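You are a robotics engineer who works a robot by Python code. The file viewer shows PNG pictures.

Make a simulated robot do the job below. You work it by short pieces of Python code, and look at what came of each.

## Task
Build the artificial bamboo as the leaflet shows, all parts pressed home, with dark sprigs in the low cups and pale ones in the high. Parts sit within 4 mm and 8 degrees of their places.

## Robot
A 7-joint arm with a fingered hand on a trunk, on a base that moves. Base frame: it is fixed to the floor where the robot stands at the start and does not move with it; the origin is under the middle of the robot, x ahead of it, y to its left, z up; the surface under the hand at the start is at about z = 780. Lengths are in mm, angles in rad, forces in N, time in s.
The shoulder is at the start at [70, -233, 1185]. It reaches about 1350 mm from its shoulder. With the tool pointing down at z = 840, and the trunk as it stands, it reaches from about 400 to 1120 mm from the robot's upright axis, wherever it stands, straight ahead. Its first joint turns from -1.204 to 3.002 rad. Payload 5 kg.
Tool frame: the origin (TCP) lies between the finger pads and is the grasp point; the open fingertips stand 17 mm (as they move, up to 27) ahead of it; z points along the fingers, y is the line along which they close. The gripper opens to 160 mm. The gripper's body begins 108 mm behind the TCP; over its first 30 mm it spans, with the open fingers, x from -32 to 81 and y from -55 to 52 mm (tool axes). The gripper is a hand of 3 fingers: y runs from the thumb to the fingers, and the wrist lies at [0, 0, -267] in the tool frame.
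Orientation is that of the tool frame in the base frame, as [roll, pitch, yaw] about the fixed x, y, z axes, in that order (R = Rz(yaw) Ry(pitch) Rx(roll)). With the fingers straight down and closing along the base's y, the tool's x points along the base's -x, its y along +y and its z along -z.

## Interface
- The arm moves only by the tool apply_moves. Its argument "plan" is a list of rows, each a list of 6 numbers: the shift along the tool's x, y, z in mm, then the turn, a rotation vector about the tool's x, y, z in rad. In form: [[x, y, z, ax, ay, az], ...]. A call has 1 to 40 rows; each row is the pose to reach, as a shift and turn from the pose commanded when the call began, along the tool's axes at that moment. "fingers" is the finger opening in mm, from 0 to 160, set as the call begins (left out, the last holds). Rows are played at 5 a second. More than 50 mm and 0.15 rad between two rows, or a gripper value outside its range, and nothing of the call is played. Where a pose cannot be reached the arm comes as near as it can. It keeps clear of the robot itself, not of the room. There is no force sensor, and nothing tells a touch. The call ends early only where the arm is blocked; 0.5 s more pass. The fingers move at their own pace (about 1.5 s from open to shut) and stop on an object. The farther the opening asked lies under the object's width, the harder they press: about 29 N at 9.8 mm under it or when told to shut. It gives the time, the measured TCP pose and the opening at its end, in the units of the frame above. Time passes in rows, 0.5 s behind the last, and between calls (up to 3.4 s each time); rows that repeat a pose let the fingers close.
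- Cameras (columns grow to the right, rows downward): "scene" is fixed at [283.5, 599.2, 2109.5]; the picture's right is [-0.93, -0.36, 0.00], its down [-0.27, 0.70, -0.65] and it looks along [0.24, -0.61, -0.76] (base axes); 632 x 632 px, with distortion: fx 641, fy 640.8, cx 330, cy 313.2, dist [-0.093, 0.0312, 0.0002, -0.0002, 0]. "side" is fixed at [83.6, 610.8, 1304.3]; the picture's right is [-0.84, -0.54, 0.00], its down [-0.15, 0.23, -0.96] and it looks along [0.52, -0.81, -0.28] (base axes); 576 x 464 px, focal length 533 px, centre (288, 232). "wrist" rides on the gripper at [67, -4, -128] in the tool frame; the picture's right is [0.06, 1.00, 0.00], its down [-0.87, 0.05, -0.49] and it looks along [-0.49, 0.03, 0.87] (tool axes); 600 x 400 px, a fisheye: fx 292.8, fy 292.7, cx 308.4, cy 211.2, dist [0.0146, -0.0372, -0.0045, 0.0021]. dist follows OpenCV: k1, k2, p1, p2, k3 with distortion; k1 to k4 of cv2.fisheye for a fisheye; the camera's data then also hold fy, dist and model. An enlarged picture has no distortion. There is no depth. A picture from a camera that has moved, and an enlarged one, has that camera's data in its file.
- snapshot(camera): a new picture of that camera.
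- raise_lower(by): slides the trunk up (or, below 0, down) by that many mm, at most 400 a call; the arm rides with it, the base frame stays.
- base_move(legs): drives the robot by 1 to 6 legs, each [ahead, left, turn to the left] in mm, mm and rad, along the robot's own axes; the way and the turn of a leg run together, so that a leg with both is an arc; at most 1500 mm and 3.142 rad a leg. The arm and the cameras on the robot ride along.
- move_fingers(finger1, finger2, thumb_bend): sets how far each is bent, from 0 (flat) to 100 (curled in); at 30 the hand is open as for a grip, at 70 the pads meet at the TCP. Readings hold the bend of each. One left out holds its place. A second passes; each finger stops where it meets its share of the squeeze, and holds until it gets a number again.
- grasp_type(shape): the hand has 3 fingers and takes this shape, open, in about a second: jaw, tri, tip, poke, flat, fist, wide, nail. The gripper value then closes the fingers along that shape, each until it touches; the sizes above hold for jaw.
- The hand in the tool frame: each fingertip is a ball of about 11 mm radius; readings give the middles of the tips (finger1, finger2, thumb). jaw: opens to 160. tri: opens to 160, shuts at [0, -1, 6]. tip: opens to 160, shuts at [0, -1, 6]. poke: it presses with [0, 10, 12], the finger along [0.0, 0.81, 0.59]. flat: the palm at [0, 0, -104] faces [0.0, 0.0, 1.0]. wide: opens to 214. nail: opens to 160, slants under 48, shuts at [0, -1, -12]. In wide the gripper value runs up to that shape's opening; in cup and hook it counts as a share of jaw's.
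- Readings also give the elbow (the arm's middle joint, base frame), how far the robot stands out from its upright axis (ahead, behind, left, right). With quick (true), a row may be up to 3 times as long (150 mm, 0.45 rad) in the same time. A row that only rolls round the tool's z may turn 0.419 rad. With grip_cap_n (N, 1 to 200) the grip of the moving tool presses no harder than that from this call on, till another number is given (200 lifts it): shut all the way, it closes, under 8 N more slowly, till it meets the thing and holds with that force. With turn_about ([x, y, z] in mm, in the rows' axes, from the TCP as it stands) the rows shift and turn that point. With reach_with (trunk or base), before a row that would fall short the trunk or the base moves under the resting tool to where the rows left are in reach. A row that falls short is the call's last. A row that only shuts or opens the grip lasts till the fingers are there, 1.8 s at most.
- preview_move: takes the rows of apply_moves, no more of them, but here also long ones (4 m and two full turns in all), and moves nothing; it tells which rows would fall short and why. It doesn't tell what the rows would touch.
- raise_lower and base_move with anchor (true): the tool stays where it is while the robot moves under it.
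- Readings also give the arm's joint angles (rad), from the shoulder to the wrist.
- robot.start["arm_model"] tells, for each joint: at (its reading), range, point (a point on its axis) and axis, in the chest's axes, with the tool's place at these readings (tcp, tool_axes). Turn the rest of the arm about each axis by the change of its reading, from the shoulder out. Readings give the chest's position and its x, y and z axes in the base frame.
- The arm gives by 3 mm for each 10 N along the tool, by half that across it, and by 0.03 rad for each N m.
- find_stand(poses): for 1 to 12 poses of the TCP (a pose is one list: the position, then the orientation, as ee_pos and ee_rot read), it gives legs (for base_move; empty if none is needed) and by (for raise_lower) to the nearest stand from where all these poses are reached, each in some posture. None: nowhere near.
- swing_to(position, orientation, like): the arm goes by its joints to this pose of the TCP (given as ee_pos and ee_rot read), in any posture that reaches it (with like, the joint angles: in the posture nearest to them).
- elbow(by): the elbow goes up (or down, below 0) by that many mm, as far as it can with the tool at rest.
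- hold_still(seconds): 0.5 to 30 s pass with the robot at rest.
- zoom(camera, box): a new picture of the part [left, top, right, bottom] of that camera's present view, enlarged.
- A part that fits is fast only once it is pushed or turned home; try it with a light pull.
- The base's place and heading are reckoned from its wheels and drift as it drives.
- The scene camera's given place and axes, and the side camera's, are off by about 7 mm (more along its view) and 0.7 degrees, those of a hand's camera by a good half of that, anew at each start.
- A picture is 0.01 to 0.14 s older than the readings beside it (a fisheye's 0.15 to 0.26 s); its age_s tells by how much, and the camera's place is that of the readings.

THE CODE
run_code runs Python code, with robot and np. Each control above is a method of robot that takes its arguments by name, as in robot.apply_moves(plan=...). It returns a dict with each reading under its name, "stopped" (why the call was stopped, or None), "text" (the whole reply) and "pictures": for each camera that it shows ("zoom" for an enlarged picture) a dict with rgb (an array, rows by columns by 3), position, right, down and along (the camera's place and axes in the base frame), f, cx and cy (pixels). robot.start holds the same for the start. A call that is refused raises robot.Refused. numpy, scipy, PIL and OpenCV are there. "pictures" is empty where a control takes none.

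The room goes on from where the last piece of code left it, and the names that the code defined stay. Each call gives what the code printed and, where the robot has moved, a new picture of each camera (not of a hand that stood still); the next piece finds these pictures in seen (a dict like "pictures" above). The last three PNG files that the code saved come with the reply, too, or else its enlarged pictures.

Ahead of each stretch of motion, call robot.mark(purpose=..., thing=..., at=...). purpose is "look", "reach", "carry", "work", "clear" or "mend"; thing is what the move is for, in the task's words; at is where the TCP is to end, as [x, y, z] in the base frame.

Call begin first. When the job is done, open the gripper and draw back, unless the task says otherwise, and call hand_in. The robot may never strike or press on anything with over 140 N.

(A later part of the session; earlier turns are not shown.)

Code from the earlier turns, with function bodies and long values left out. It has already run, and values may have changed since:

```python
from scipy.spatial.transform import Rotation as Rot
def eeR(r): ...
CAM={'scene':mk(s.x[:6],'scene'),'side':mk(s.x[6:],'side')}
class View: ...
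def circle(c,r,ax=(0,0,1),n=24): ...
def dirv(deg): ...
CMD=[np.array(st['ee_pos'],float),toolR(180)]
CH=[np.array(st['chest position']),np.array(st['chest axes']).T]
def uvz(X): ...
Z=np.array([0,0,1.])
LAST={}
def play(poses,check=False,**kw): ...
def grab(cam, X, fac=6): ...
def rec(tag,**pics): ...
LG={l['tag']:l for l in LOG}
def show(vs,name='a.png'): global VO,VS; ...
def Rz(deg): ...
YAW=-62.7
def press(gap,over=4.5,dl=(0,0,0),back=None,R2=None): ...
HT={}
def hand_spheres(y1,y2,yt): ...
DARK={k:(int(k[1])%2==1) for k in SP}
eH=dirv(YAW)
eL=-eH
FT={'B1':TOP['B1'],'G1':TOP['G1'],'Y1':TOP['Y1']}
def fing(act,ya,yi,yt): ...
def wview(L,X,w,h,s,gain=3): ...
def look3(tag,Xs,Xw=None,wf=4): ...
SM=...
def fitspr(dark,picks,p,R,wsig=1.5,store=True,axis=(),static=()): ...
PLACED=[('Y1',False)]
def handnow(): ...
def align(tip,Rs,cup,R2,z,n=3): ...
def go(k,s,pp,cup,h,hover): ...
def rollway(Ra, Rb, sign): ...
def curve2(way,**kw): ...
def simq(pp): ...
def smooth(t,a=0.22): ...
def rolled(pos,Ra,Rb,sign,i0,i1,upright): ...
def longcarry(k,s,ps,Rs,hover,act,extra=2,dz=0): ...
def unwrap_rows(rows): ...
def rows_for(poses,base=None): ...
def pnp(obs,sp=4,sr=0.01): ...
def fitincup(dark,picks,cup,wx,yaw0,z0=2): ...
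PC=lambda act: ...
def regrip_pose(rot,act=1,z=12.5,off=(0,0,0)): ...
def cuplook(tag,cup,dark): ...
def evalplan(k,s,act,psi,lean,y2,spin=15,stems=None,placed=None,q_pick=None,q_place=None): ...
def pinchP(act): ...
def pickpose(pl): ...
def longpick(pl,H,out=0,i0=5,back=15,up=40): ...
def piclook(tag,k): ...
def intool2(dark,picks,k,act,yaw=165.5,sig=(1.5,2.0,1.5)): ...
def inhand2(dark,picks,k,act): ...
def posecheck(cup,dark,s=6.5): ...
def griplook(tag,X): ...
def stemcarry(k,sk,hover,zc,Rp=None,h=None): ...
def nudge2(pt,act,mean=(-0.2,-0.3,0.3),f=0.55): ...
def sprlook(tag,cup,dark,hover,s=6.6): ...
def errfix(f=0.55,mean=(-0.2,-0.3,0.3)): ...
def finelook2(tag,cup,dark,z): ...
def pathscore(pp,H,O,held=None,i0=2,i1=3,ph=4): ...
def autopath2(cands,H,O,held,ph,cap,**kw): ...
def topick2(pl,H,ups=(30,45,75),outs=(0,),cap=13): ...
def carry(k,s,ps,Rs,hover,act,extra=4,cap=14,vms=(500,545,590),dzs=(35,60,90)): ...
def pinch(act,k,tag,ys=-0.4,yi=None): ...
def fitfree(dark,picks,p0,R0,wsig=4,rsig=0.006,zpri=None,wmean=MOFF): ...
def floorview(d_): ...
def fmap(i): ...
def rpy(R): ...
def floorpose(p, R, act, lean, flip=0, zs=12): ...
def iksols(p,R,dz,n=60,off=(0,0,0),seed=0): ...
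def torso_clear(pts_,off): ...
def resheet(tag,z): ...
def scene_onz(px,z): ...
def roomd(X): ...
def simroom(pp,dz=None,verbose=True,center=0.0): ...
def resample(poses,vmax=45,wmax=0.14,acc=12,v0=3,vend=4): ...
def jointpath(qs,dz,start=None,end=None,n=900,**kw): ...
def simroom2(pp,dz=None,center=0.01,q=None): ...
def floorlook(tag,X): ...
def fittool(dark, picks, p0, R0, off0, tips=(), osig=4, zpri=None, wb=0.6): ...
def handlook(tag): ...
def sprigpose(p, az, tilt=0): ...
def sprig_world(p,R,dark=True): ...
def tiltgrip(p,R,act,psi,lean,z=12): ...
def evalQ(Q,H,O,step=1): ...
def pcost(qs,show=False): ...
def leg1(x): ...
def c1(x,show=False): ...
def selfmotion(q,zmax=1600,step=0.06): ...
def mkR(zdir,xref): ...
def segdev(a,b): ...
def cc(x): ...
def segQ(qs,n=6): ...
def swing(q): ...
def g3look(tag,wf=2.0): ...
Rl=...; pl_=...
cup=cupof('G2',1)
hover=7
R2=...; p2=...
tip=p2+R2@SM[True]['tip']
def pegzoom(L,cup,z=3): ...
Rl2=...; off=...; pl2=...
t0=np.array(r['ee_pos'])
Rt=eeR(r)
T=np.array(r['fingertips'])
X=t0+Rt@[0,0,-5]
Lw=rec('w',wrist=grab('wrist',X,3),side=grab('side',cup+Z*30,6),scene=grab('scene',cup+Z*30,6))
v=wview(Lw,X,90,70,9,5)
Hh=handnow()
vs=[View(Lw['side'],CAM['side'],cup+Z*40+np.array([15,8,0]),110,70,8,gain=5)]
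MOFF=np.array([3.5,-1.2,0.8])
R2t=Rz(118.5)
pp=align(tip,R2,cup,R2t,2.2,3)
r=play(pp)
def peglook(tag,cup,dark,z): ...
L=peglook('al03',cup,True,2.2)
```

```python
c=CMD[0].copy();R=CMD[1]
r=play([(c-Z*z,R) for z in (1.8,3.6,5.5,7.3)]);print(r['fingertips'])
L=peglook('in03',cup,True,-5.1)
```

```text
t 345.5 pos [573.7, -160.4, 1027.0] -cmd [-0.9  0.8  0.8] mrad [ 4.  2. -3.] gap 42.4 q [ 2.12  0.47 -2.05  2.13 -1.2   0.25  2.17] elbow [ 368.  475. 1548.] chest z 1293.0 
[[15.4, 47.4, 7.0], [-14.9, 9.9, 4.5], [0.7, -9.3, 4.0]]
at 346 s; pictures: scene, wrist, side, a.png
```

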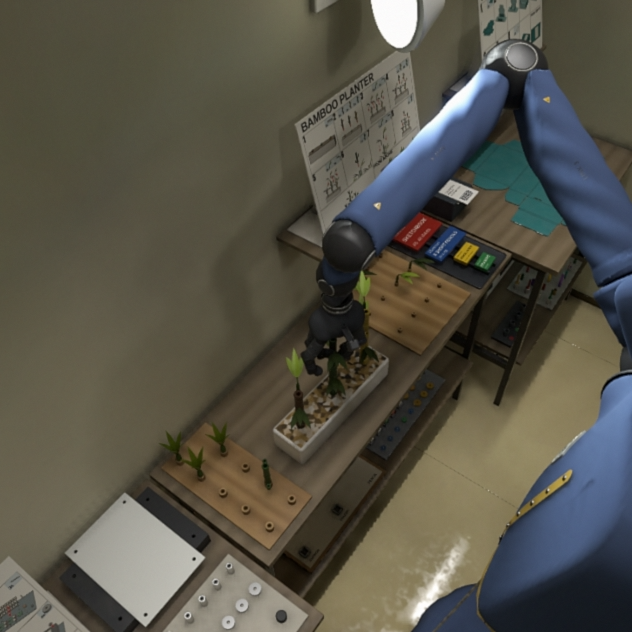

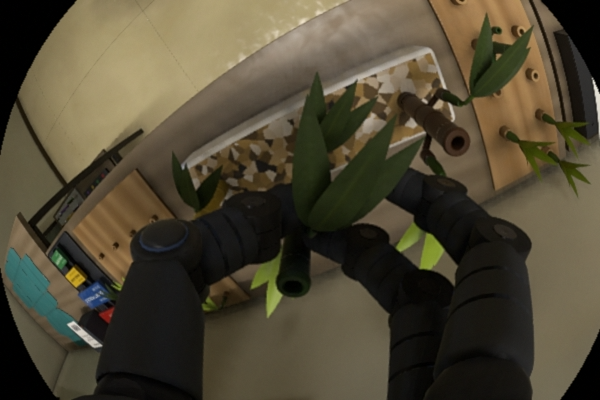

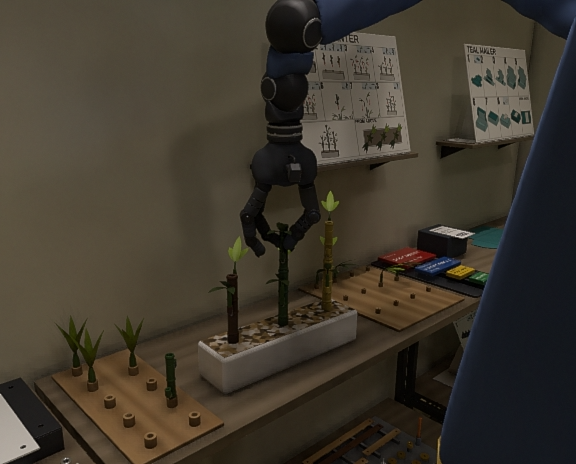

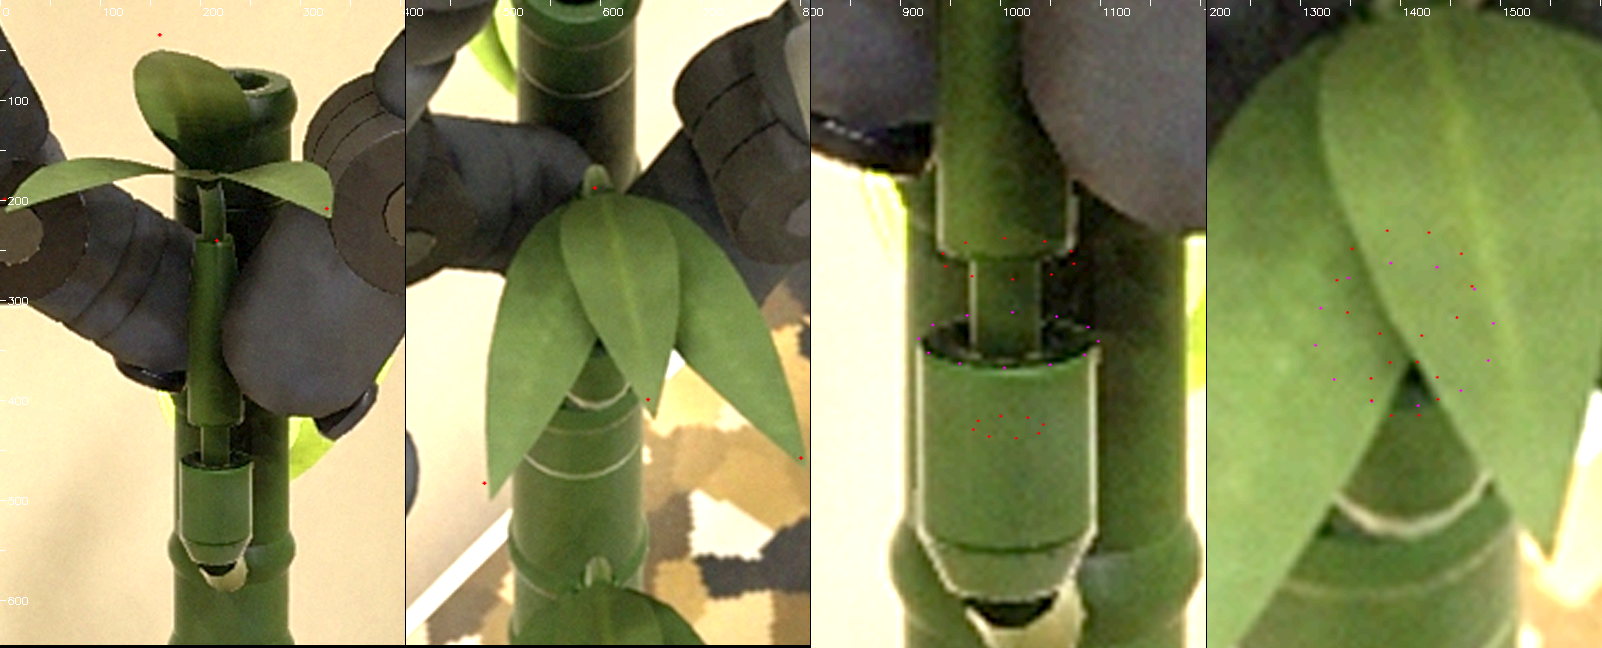

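```python
robot.mark(purpose='work',thing='dark sprig',at=[float(x) for x in CMD[0]-Z*5.4])
r=press(5.4,over=4.0,dl=eH*0.5,back=1.0);print(r['fingertips'])
L=peglook('pr03',cup,True,-9.84)
```

```text
t 347.5 pos [574.8, -162.1, 1020.9] -cmd [-0.1 -0.4 -0.9] mrad [ 4.  2. -3.] gap 41.8 q [ 2.11  0.47 -2.05  2.13 -1.2   0.24  2.17] elbow [ 374.  476. 1542.] chest z 1292.8 
[[15.4, 47.4, 7.0], [-14.9, 9.9, 4.5], [0.2, -7.8, 2.9]]
at 347 s; pictures: scene, wrist, side, a.png
```

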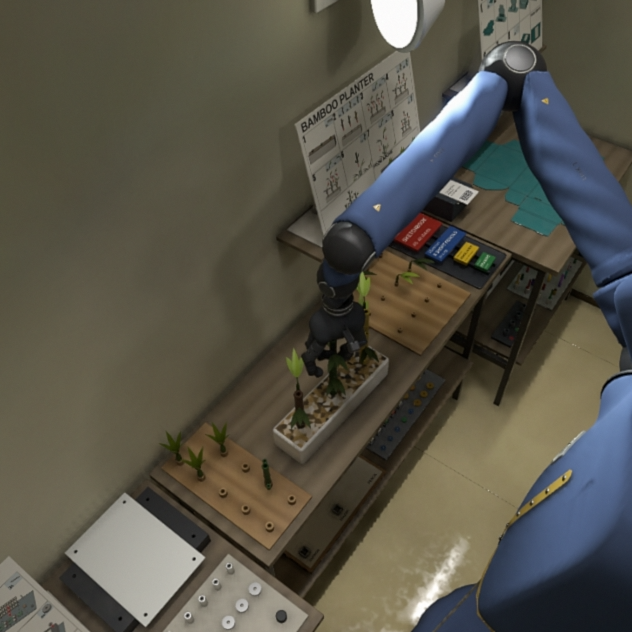

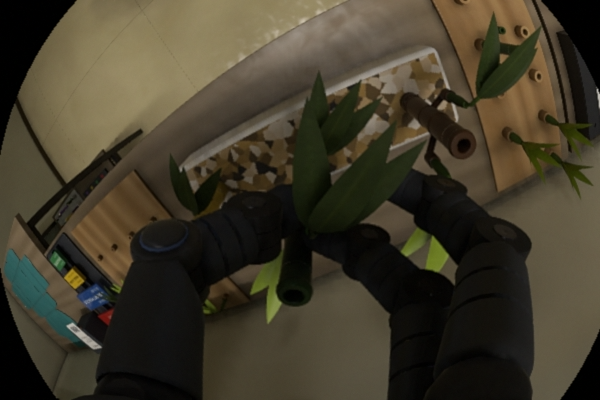

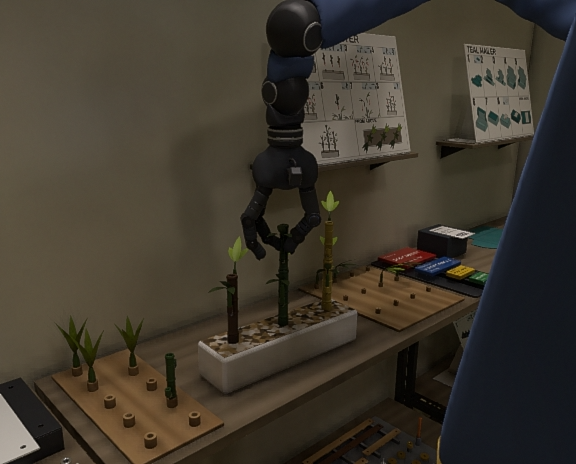

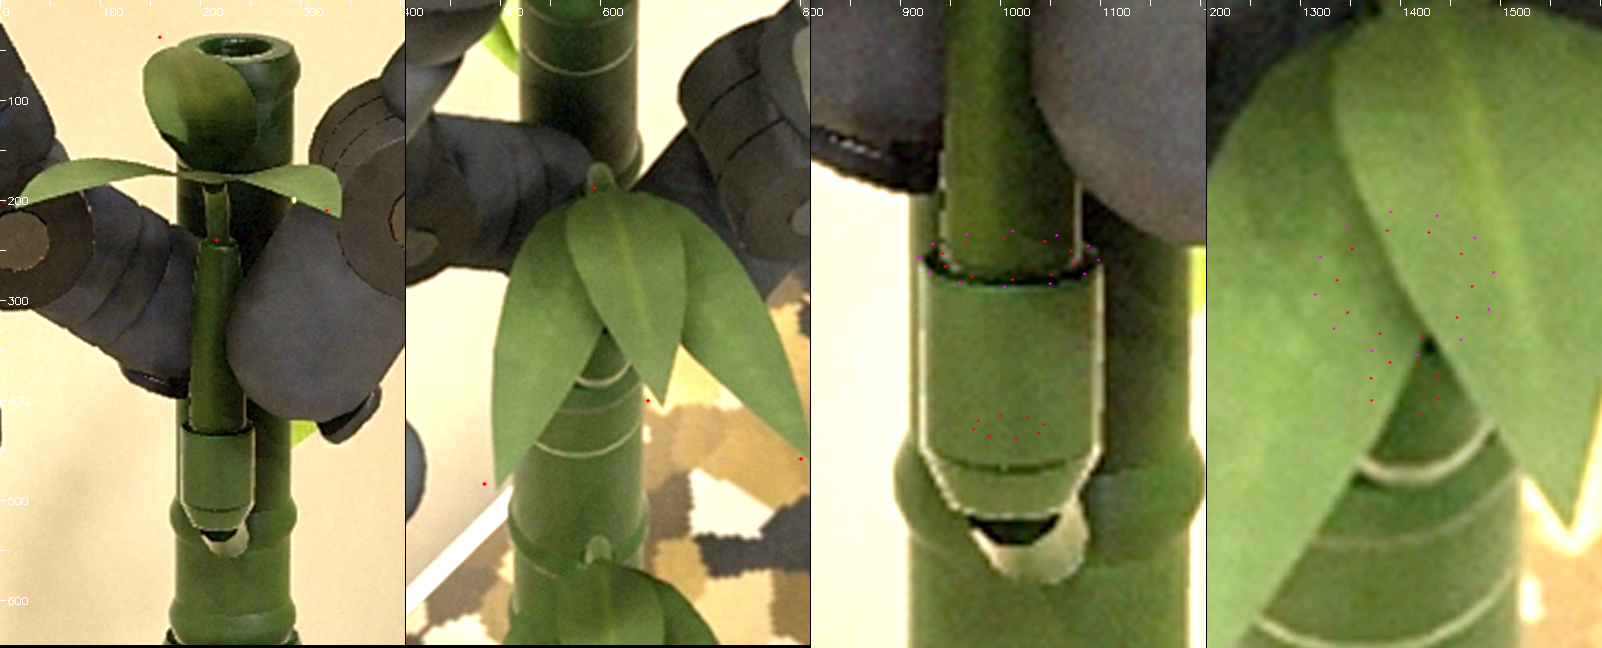

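```python
robot.mark(purpose='clear',thing='dark sprig',at=[float(x) for x in CMD[0]+Z*60])
fing(-1,18,None,18)
L=peglook('rel03',cup,True,-9.84)
```

```text
tips [[15.4, 47.4, 7.0], [-15.4, 18.6, 5.0], [-0.1, -19.5, 5.0]] [52.0, 67.0, 66.0] 53.3 None
at 349 s; pictures: scene, wrist, side, a.png
```

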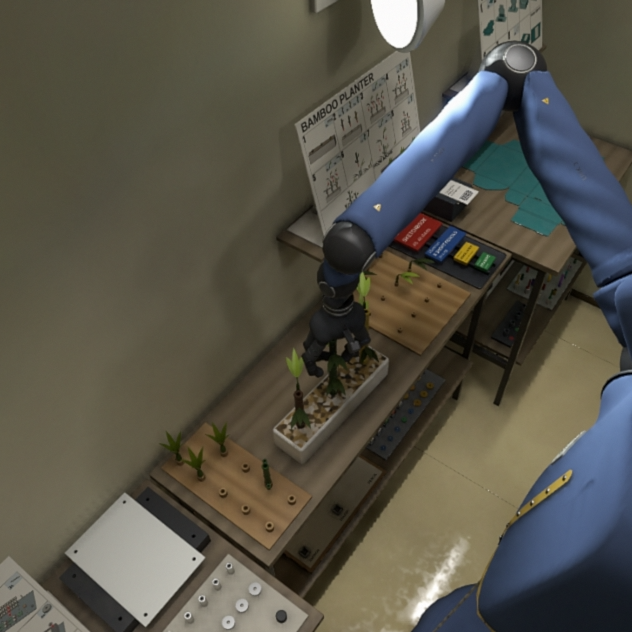

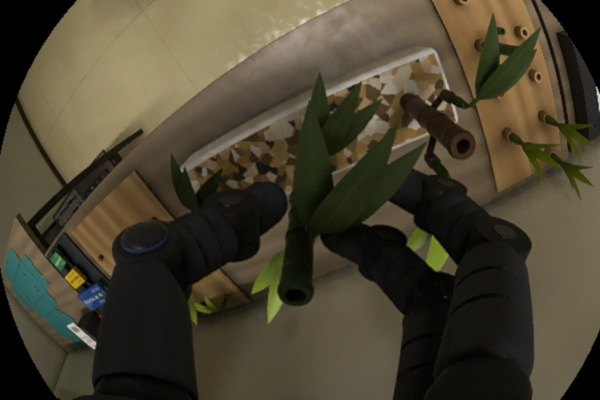

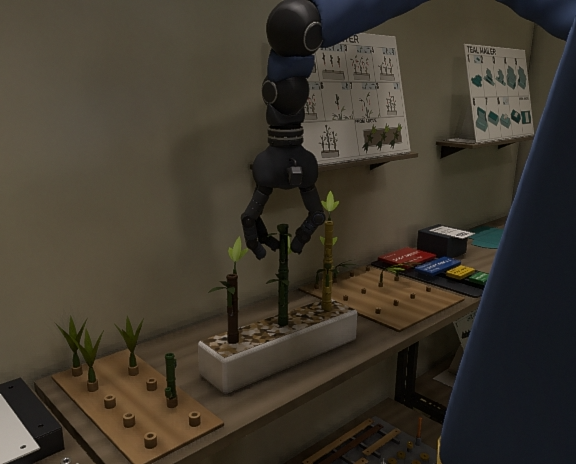

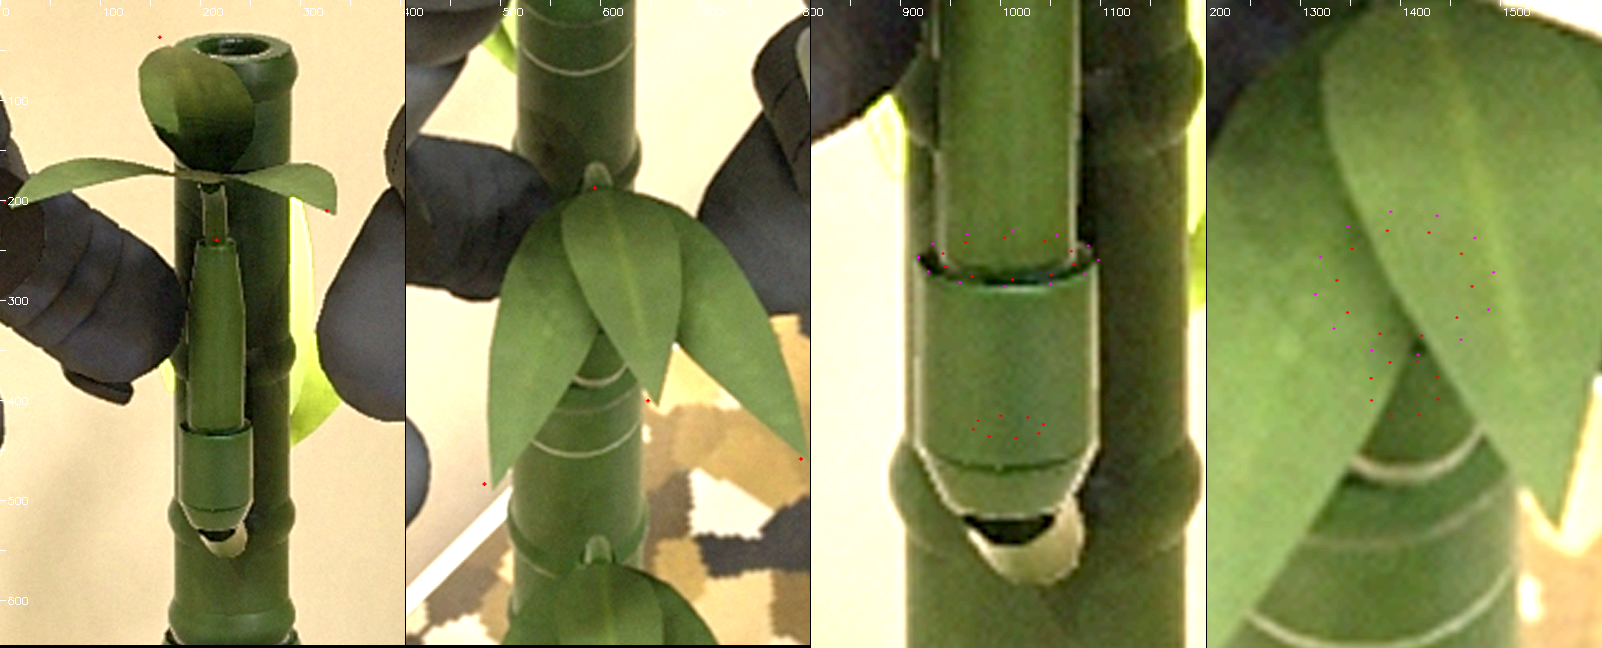

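```python
PLACED.append(('G2',1))
Lp=REC['g3pre2'] if 'REC' in globals() else None
```

```text
at 349 s; pictures: none, as the robot has not moved
```

```python
vs=[]
for tag in ('g3rel','g3pre'):
    Lp=LG[tag];r=Lp['r'];t0=np.array(r['ee_pos']);Rt=eeR(r);T=np.array(r['fingertips']);print(T.tolist())
    v=wview(Lp,t0+Rt@[-5,8,4],84,56,10,3.2)
    for t,rr in zip(t0+T@Rt.T,(10,10,10.5)): v.dots(circle(t,rr,t-v.C[0],28),(255,0,255),1.1);v.dots(t[None],(0,255,255),1.5)
    vs.append(v)
show(vs)
```

```text
[[14.9, 79.4, 6.2], [-15.9, 17.5, 5.7], [-0.9, -20.2, 5.3]]
[[15.4, 47.4, 7.0], [-14.5, 17.8, 6.6], [0.6, -20.1, 4.6]]
at 349 s; pictures: a.png
```

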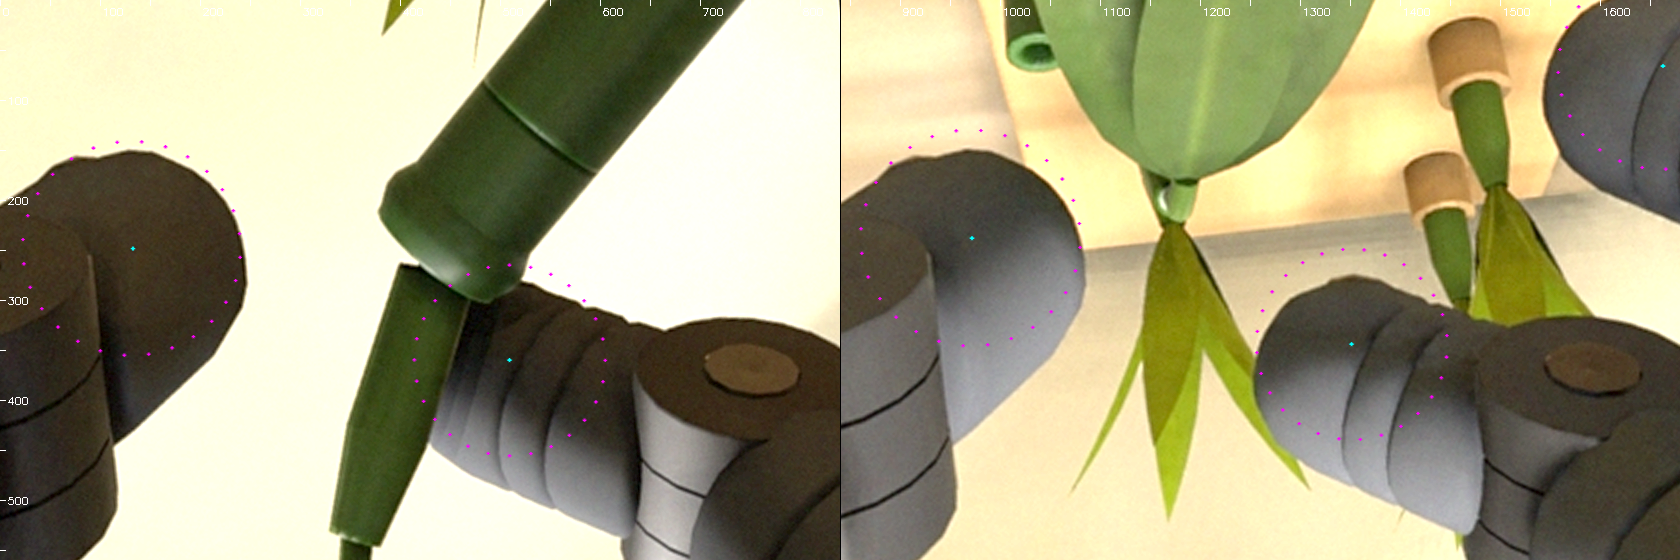

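```python
BIAS=np.array([-1.7,0.1,-1.3])
def pinchP(act): return np.array([7.5*act,-0.4,4.0])+BIAS
_hs0=hand_spheres
def hand_spheres(y1,y2,yt):
    S=_hs0(y1,y2,yt);S[:,:3]+=BIAS;return S
MOFF=np.array([2.0,-0.5,0.0]);dz=LAST['r']['chest position'][2]-CH[0][2]
print(DARK)
for act,psi,lean,y2 in ((-1,-124,16,46),(-1,-124,12,46),(-1,-124,8,46),(-1,-124,0,46),(-1,-116,12,46),(-1,-116,8,54),(-1,-110,8,54),(-1,-124,12,38)):
    evalplan('12','G2',act,psi,lean,y2)
print()
for act,psi,lean,y2 in ((-1,-116,8,54),(-1,-124,0,46),(-1,-116,0,46),(-1,-116,0,54),(-1,-120,4,50)):
    evalplan('13','Y2',act,psi,lean,y2,placed=PLACED+[('G2',0)])
```

```text
{'00': False, '01': True, '02': False, '03': True, '10': False, '11': True, '12': False, '13': True, '20': False, '21': True, '22': False, '23': True}
act -1 psi -124 lean 16 y2 46 | pick nb 9.3 own 5.5 env 62 board 4 arm 58 j7 0.52 | place 2.6 open 9.5 env 33 arm 70 err 0 marg 0.36 [ 2.05  0.66 -2.06  1.91 -1.11  0.53 -1.38]
act -1 psi -124 lean 12 y2 46 | pick nb 8.9 own 5.5 env 47 board 7 arm 43 j7 0.51 | place 2.6 open 9.7 env 43 arm 86 err 0 marg 0.35 [ 2.08  0.62 -2.08  1.92 -1.12  0.5  -1.35]
act -1 psi -124 lean 8 y2 46 | pick nb 9.0 own 5.5 env 31 board 10 arm 28 j7 0.50 | place 2.6 open 10.0 env 53 arm 98 err 0 marg 0.34 [ 2.11  0.58 -2.11  1.93 -1.13  0.47 -1.32]
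act -1 psi -124 lean 0 y2 46 | pick nb 8.2 own 5.4 env 0 board 16 arm -4 j7 0.46 | place 2.6 open 9.5 env 73 arm 94 err 0 marg 0.32 [ 2.16  0.49 -2.17  1.96 -1.15  0.42 -1.26]
act -1 psi -116 lean 12 y2 46 | pick nb 11.8 own 7.7 env 48 board 7 arm 45 j7 0.35 | place 2.6 open 9.8 env 52 arm 85 err 0 marg 0.34 [ 2.09  0.6  -2.11  1.9  -1.12  0.53 -1.49]
act -1 psi -116 lean 8 y2 54 | pick nb 12.0 own 7.6 env 31 board 10 arm 28 j7 0.34 | place 2.6 open 9.9 env 62 arm 94 err 0 marg 0.33 [ 2.12  0.56 -2.13  1.92 -1.13  0.49 -1.46]
act -1 psi -110 lean 8 y2 54 | pick nb 15.1 own 8.5 env 31 board 10 arm 28 j7 0.23 | place 2.5 open 9.8 env 69 arm 92 err 0 marg 0.33 [ 2.12  0.55 -2.14  1.91 -1.13  0.5  -1.56]
act -1 psi -124 lean 12 y2 38 | pick nb 8.9 own 5.5 env 47 board 8 arm 43 j7 0.51 | place 2.6 open 9.7 env 43 arm 86 err 0 marg 0.35 [ 2.08  0.62 -2.08  1.92 -1.12  0.5  -1.35]

act -1 psi -116 lean 8 y2 54 | pick nb -11.5 own 7.8 env 31 board 10 arm 28 j7 0.21 | place 2.4 open 6.8 env 135 arm 139 err 0 marg 0.28 [ 2.15  0.64 -2.18  2.23 -1.19  0.09  1.84]
act -1 psi -124 lean 0 y2 46 | pick nb -10.6 own 5.7 env 0 board 16 arm -4 j7 0.33 | place 2.5 open 2.9 env 118 arm 153 err 0 marg 0.29 [ 2.11  0.74 -2.11  2.19 -1.18  0.17  1.9 ]
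act -1 psi -116 lean 0 y2 46 | pick nb -9.6 own 7.6 env -2 board 16 arm -6 j7 0.18 | place 2.4 open 7.3 env 121 arm 153 err 0 marg 0.29 [ 2.1   0.74 -2.11  2.19 -1.18  0.18  1.75]
act -1 psi -116 lean 0 y2 54 | pick nb -9.5 own 7.6 env -2 board 16 arm -6 j7 0.18 | place 2.4 open 7.3 env 121 arm 153 err 0 marg 0.29 [ 2.1   0.74 -2.11  2.19 -1.18  0.18  1.75]
act -1 psi -120 lean 4 y2 50 | pick nb -9.4 own 6.7 env 15 board 14 arm 12 j7 0.27 | place 2.5 open 5.6 env 126 arm 147 err 0 marg 0.28 [ 2.13  0.69 -2.15  2.2  -1.18  0.14  1.87]
at 349 s; pictures: none, as the robot has not moved
```

```python
pl=('12','G2',0,0,-1,-118,12,46);H=handnow()
pp=topick2(pl,H,ups=(45,60,80),outs=(np.zeros(3),eL*8))
print(len(pp),[(uvz(p).round().tolist()) for p,_ in pp[::3]])
```

```text
rows 23 hand 5.3 at 0 env 45 at 19
sim end q [ 1.94  1.06 -2.4   1.76 -0.9  -0.08  0.47] min margin 0.12 arm clearance 42
[5.3, 8.6, 18.9, 27.1, 28.2, 36.2, 50.9, 54.1, 63.8, 69.1, 69.5, 70.0, 67.1, 79.7, 103.0, 104.4, 78.6, 55.7, 40.1, 28.9, 18.1, 13.5, 11.0] own [53.2, 39.4, 24.7, 10.7, 8.4, 7.3, 7.4]
23 [[9.0, 596.0, 1032.0], [13.0, 590.0, 1095.0], [105.0, 571.0, 1102.0], [234.0, 550.0, 1097.0], [334.0, 593.0, 1032.0], [419.0, 653.0, 952.0], [459.0, 702.0, 883.0], [459.0, 707.0, 822.0]]
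at 349 s; pictures: none, as the robot has not moved
```

```python
robot.mark(purpose='reach',thing='pale sprig',at=[float(x) for x in pp[-1][0]])
r=play(pp,check=True);print(r['fingertips'])
def piclook(tag,k):
    r=LAST['r'];X=HT[k]+Z*30+dirv(165)*24;L=look3(tag,X,X+Z*10,2.4)
    v=View(L['side'],CAM['side'],X,96,86,6,gain=3.3).circ(HT[k],5.75,(0,255,255),n=10);v2=View(L['scene'],CAM['scene'],X,86,86,6,gain=3.3).circ(HT[k],5.75,(0,255,255),n=10)
    for t in np.array(r['ee_pos'])+MOFF+(np.array(r['fingertips'])+BIAS)@eeR(r).T:
        for v_ in(v,v2): v_.dots(circle(t,10,t-v_.C[0],14),(255,0,255),0.8)
    show([v,wview(L,X+Z*10,100,108,5.5,2.6),v2]);return L
L=piclook('pick12','12')
```

```text
t 354.0 pos [568.0, -622.6, 817.6] -cmd [1.5 1.6 1.6] mrad [-2.  1.  0.] gap 53.3 q [ 1.79  1.13 -2.13  1.77 -1.05 -0.15  0.43] elbow [ 642.  287. 1330.] chest z 1290.0 
[[15.4, 47.4, 7.0], [-15.1, 18.2, 5.7], [-0.1, -19.5, 5.0]]
at 354 s; pictures: scene, wrist, side, a.png
```

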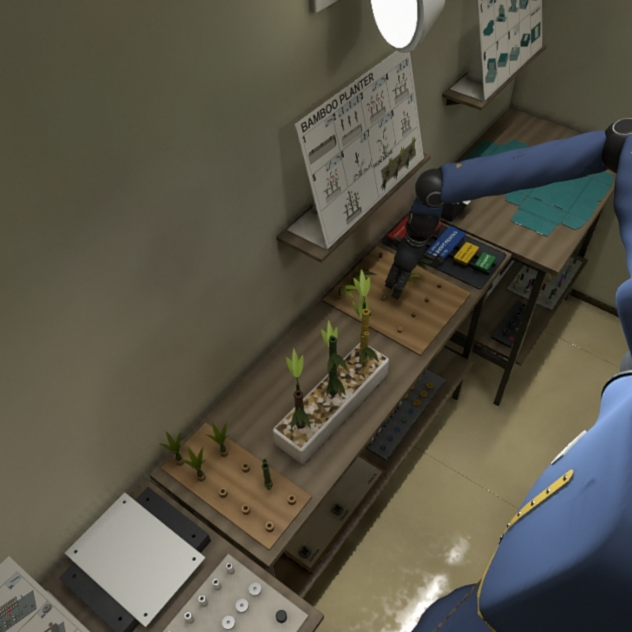

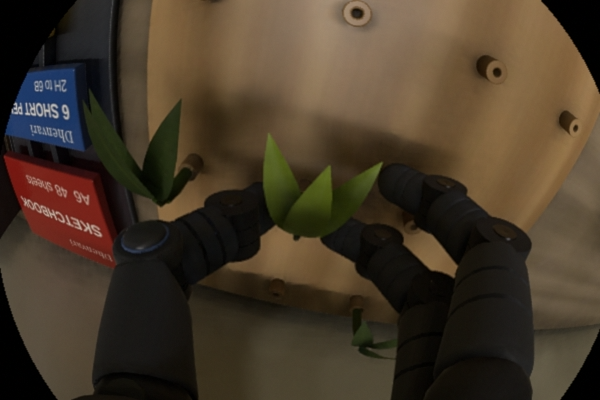

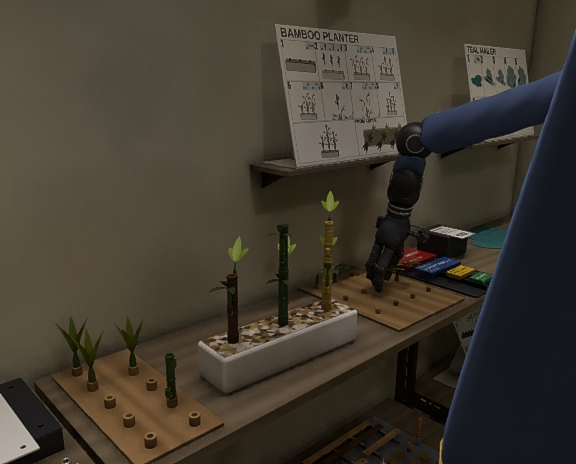

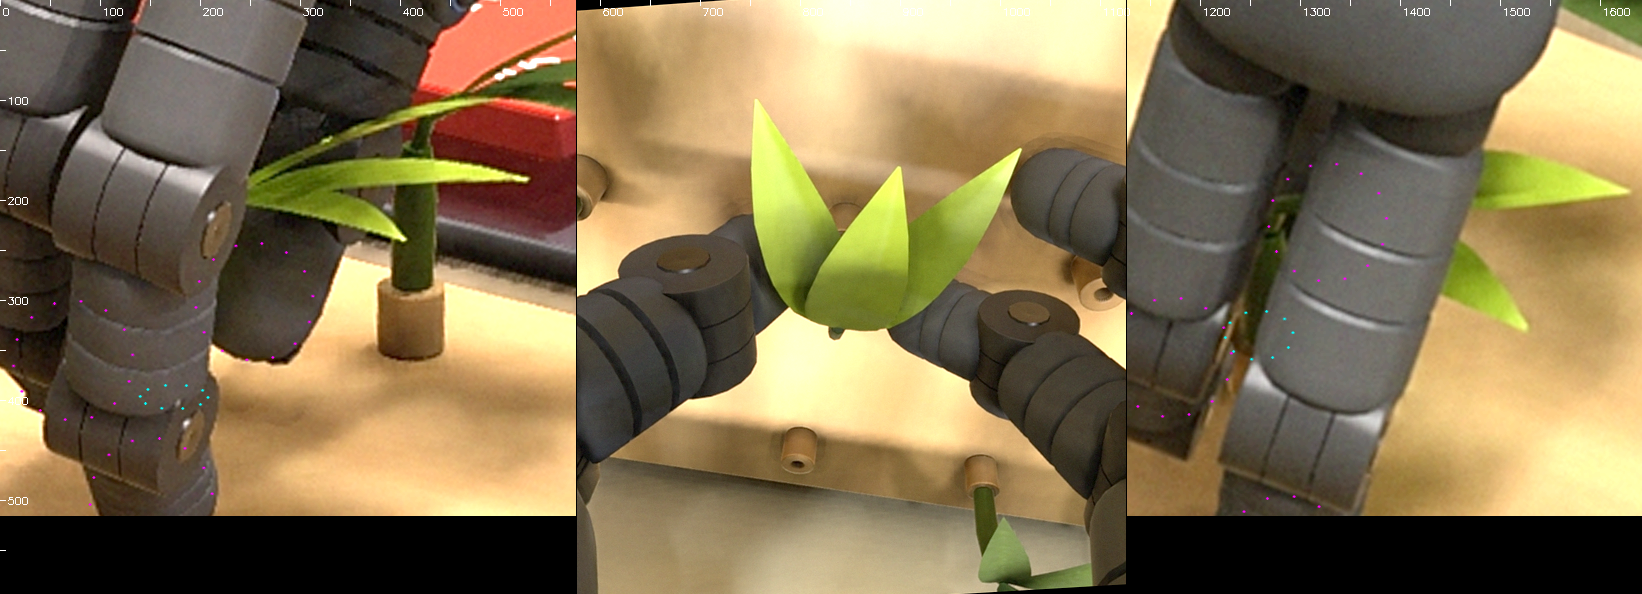

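```python
pt,p_,R_,ho=intool2(False,{'L':[(407,239),(1528,330),(1022,149)],'R':[(530,179),(755,99)],'M':[(899,166)]},'12',-1,sig=(3,3,1.5))
print(pinchP(-1))
```

```text
res [-1.2 -0.2  0.6 -0.1 -0.  -0.4  0.5  0.2  0.1  0.4 -0.1 -0. ] sprig-HT [-0.5 -0.4  0.5] yaw 165.3 tilt (x,y) deg [-1.6  0.2] hand offset [ 2.4 -0.8 -0.6] 
   in tool [-7.3 -2.3  2.9] world offset from pinch centre [-2.  -1.8 -0.5]
[-9.2 -0.3  2.7]
at 354 s; pictures: none, as the robot has not moved
```

```python
nudge2(pt,-1,f=0)
L=pinch(-1,'12','pin12')
```

```text
nudge [-2.  -1.8 -0.2]
t 354.5 pos [565.8, -625.0, 817.0] -cmd [1.3 1.  1.2] mrad [-2.  1.  0.] gap 53.3 q [ 1.79  1.14 -2.13  1.78 -1.05 -0.15  0.43] elbow [ 643.  284. 1327.] chest z 1290.0 
{'finger2': 74.0, 'thumb_bend': 71.45} [[15.4, 47.4, 7.0], [-14.9, 10.1, 3.6], [-0.3, -9.6, 3.2]] [52.0, 71.0, 70.0] sum 19.7
at 356 s; pictures: scene, wrist, side, a.png
```

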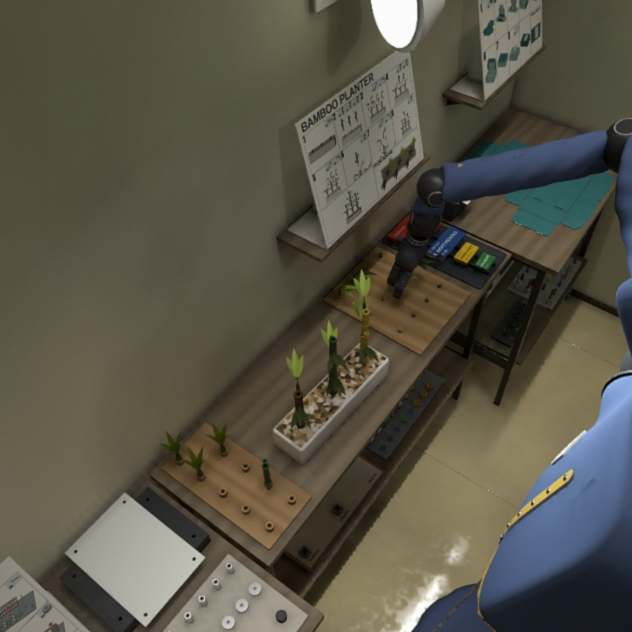

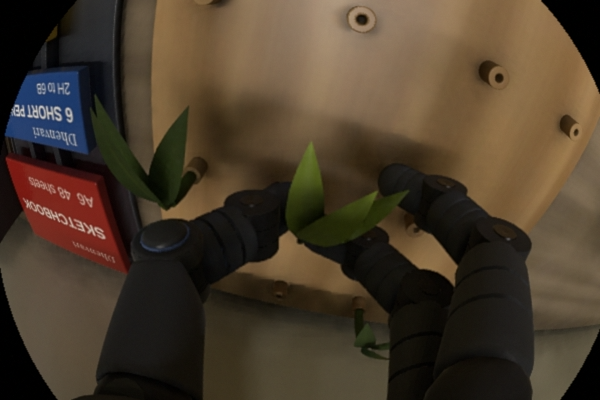

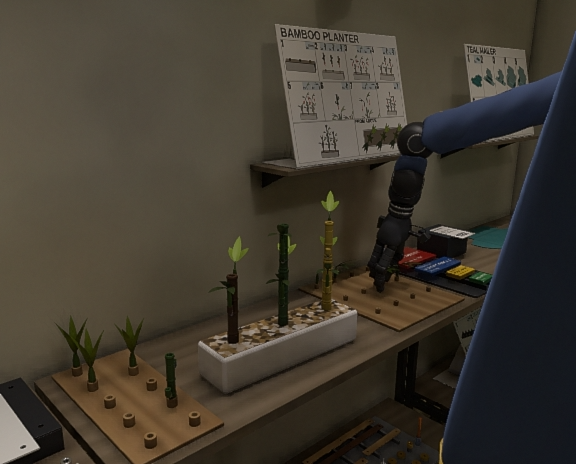

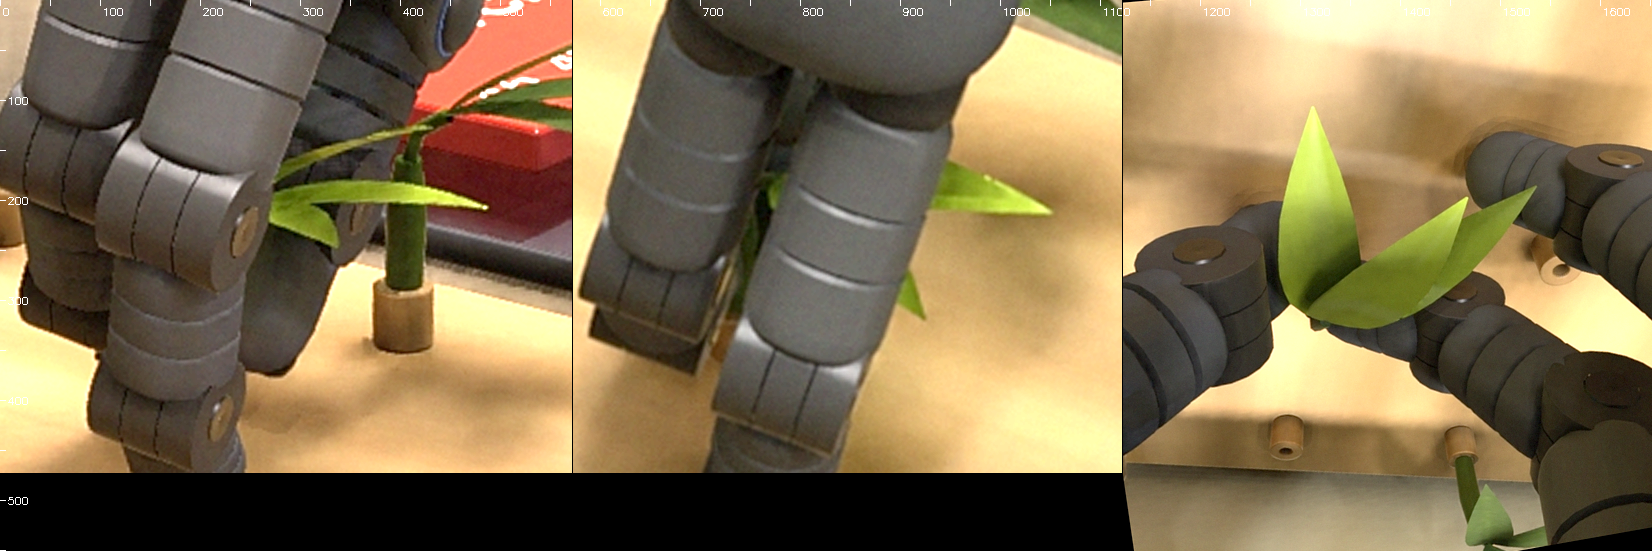

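```python
ps,Rs=inhand2(False,{'L':[(337,247),(924,320),(1536,186)],'R':[(488,207),(1053,213),(1313,106)],'M':[(1467,197)]},'12',-1)
dz=LAST['r']['chest position'][2]-CH[0][2]
pp,m,cup,h=carry('12','G2',ps,Rs,7,-1,extra=2)
print(len(pp),m)
```

```text
res [ 0.7  0.4  0.  -0.  -0.1  0.4 -0.2  0.3 -0.6 -0.4 -0.2 -0.4  0.5  0.2] sprig-HT [-1.  -0.4  0.6] yaw 153.0 tilt (x,y) deg [-1.5 -1. ] hand offset [2.4 1.7 2. ] 
   in tool [-9.1 -1.4  4.2] world offset from pinch centre [ 0.1 -1.3 -1.4]
seated: hand 4.8 env 50 axis [-0.08  0.19 -0.98]
rows 33 hand 9.6 at 32 env 48 at 1 held 14.8 at 30
sim end q [ 2.03  0.66 -1.96  1.92 -1.23  0.48 -1.46] min margin 0.1 arm clearance 44
hand [16, 21, 28, 42, 54, 62, 71, 84, 103, 121, 138, 135, 133, 129, 128, 114, 103, 98, 99, 100, 101, 101, 101, 100, 88, 68, 64, 42, 35, 29, 22, 13, 10] 
held [40, 44, 51, 51, 58, 64, 72, 85, 103, 116, 133, 152, 148, 139, 134, 133, 131, 132, 135, 137, 137, 136, 132, 121, 99, 74, 65, 63, 37, 22, 15, 11, 5]
33 9.64595128769761
at 356 s; pictures: none, as the robot has not moved
```

```python
L=go('12','G2',pp,cup,h,7)
```

```text
t 362.7 pos [609.8, -213.8, 1059.8] -cmd [-0.2  0.1 -0.5] mrad [4. 2. 2.] gap 43.4 q [ 2.06  0.65 -2.    1.94 -1.19  0.49 -1.44] elbow [ 457.  443. 1504.] chest z 1291.9 
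[[15.4, 47.4, 7.0], [-14.9, 10.1, 3.6], [-0.3, -9.6, 3.2]]
at 363 s; pictures: scene, wrist, side, a.png
```

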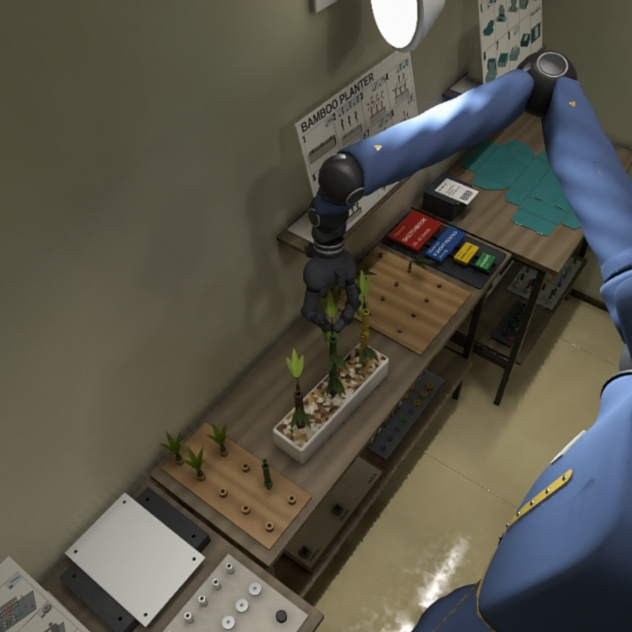

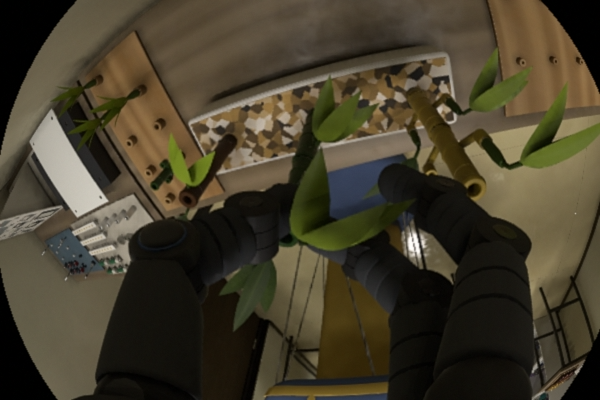

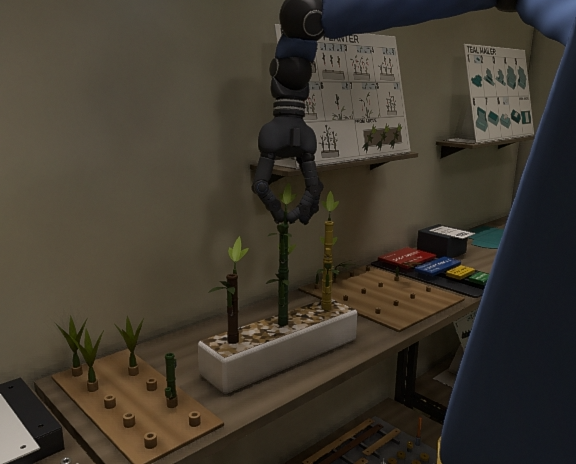

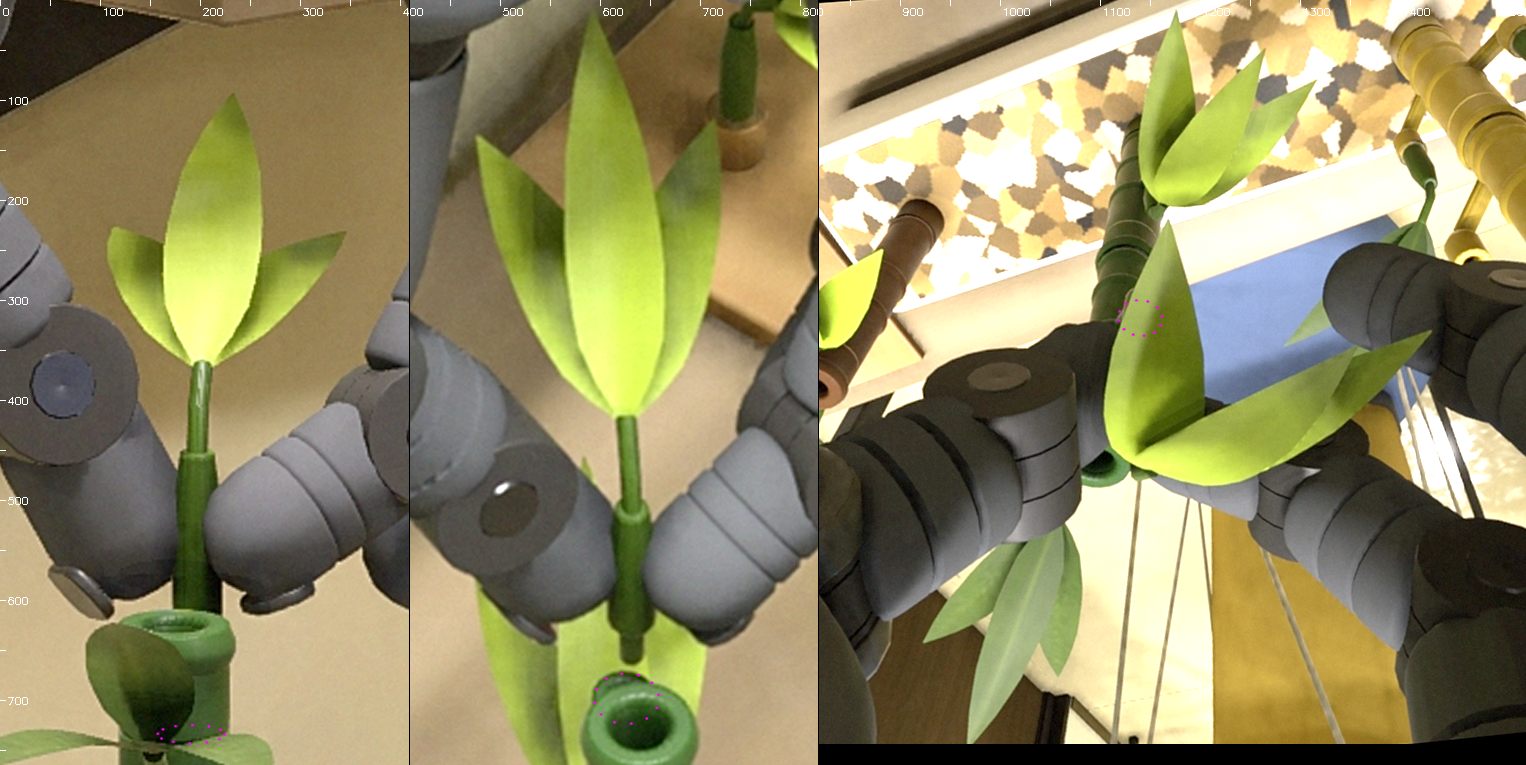

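```python
p0=cup+Z*7-SM[False]['tip']
p2,R2=fitspr(False,{'tip':[(632,655)],'top':[(199,456),(630,514)],'R':[(112,228),(476,135),(1169,219)],'M':[(233,92),(593,5),(1353,348)],'L':[(346,231),(714,122),(1432,331)]},p0,Rz(YAW),wsig=3,store=False)
tip=p2+R2@SM[False]['tip'];print('tip-cup',tip-cup)
vs=pegzoom(L,cup,5)
for v in vs: v.circ(tip,2,(255,0,0),n=8).circ(p2,3.75,(255,0,0),n=10).circ(FT['G2'],5.6,(0,255,255),n=12)
show(vs)
```

```text
res {'M7': [-0.8, 3.4]} wrist shift [ 3.3 -1.5  1. ]
   tip [ 605.81 -209.75 1036.89] +- [0.27 0.4  0.31] yaw -62.4 tilt (x,y) deg [-0.4  1.2]
tip-cup [ 0.27 -2.75  7.39]
at 363 s; pictures: a.png
```

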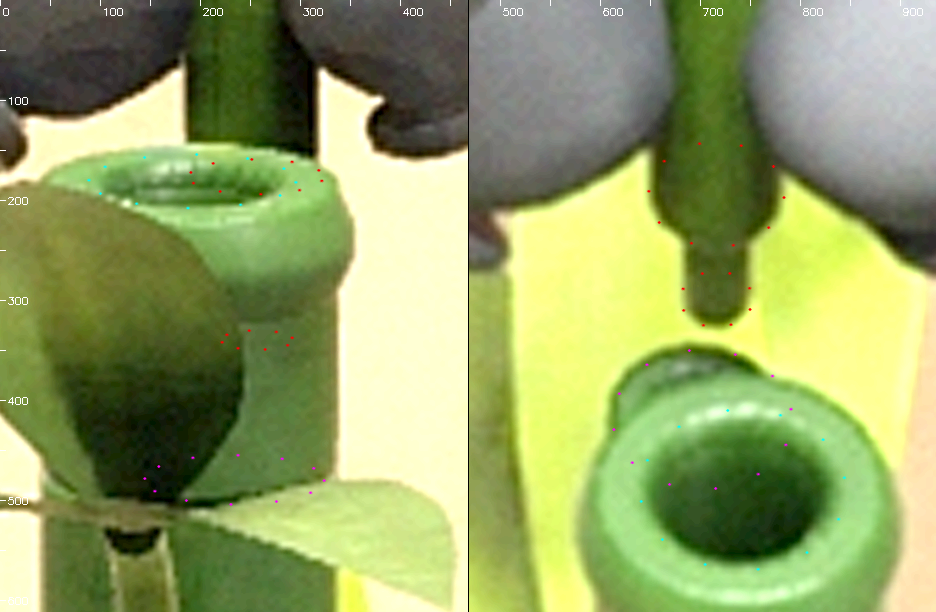

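```python
r=play(align(tip,R2,cup,Rz(YAW),2.0,3));print(r['fingertips'])
L=peglook('al12',cup,False,2.0)
```

```text
t 364.3 pos [610.8, -210.7, 1054.9] -cmd [0.9 1.  0.1] mrad [-1. -2.  0.] gap 43.4 q [ 2.05  0.65 -1.99  1.94 -1.18  0.49 -1.43] elbow [ 462.  446. 1497.] chest z 1291.8 
[[15.4, 47.4, 7.0], [-14.9, 10.1, 3.6], [-0.3, -9.6, 3.2]]
at 364 s; pictures: scene, wrist, side, a.png
```

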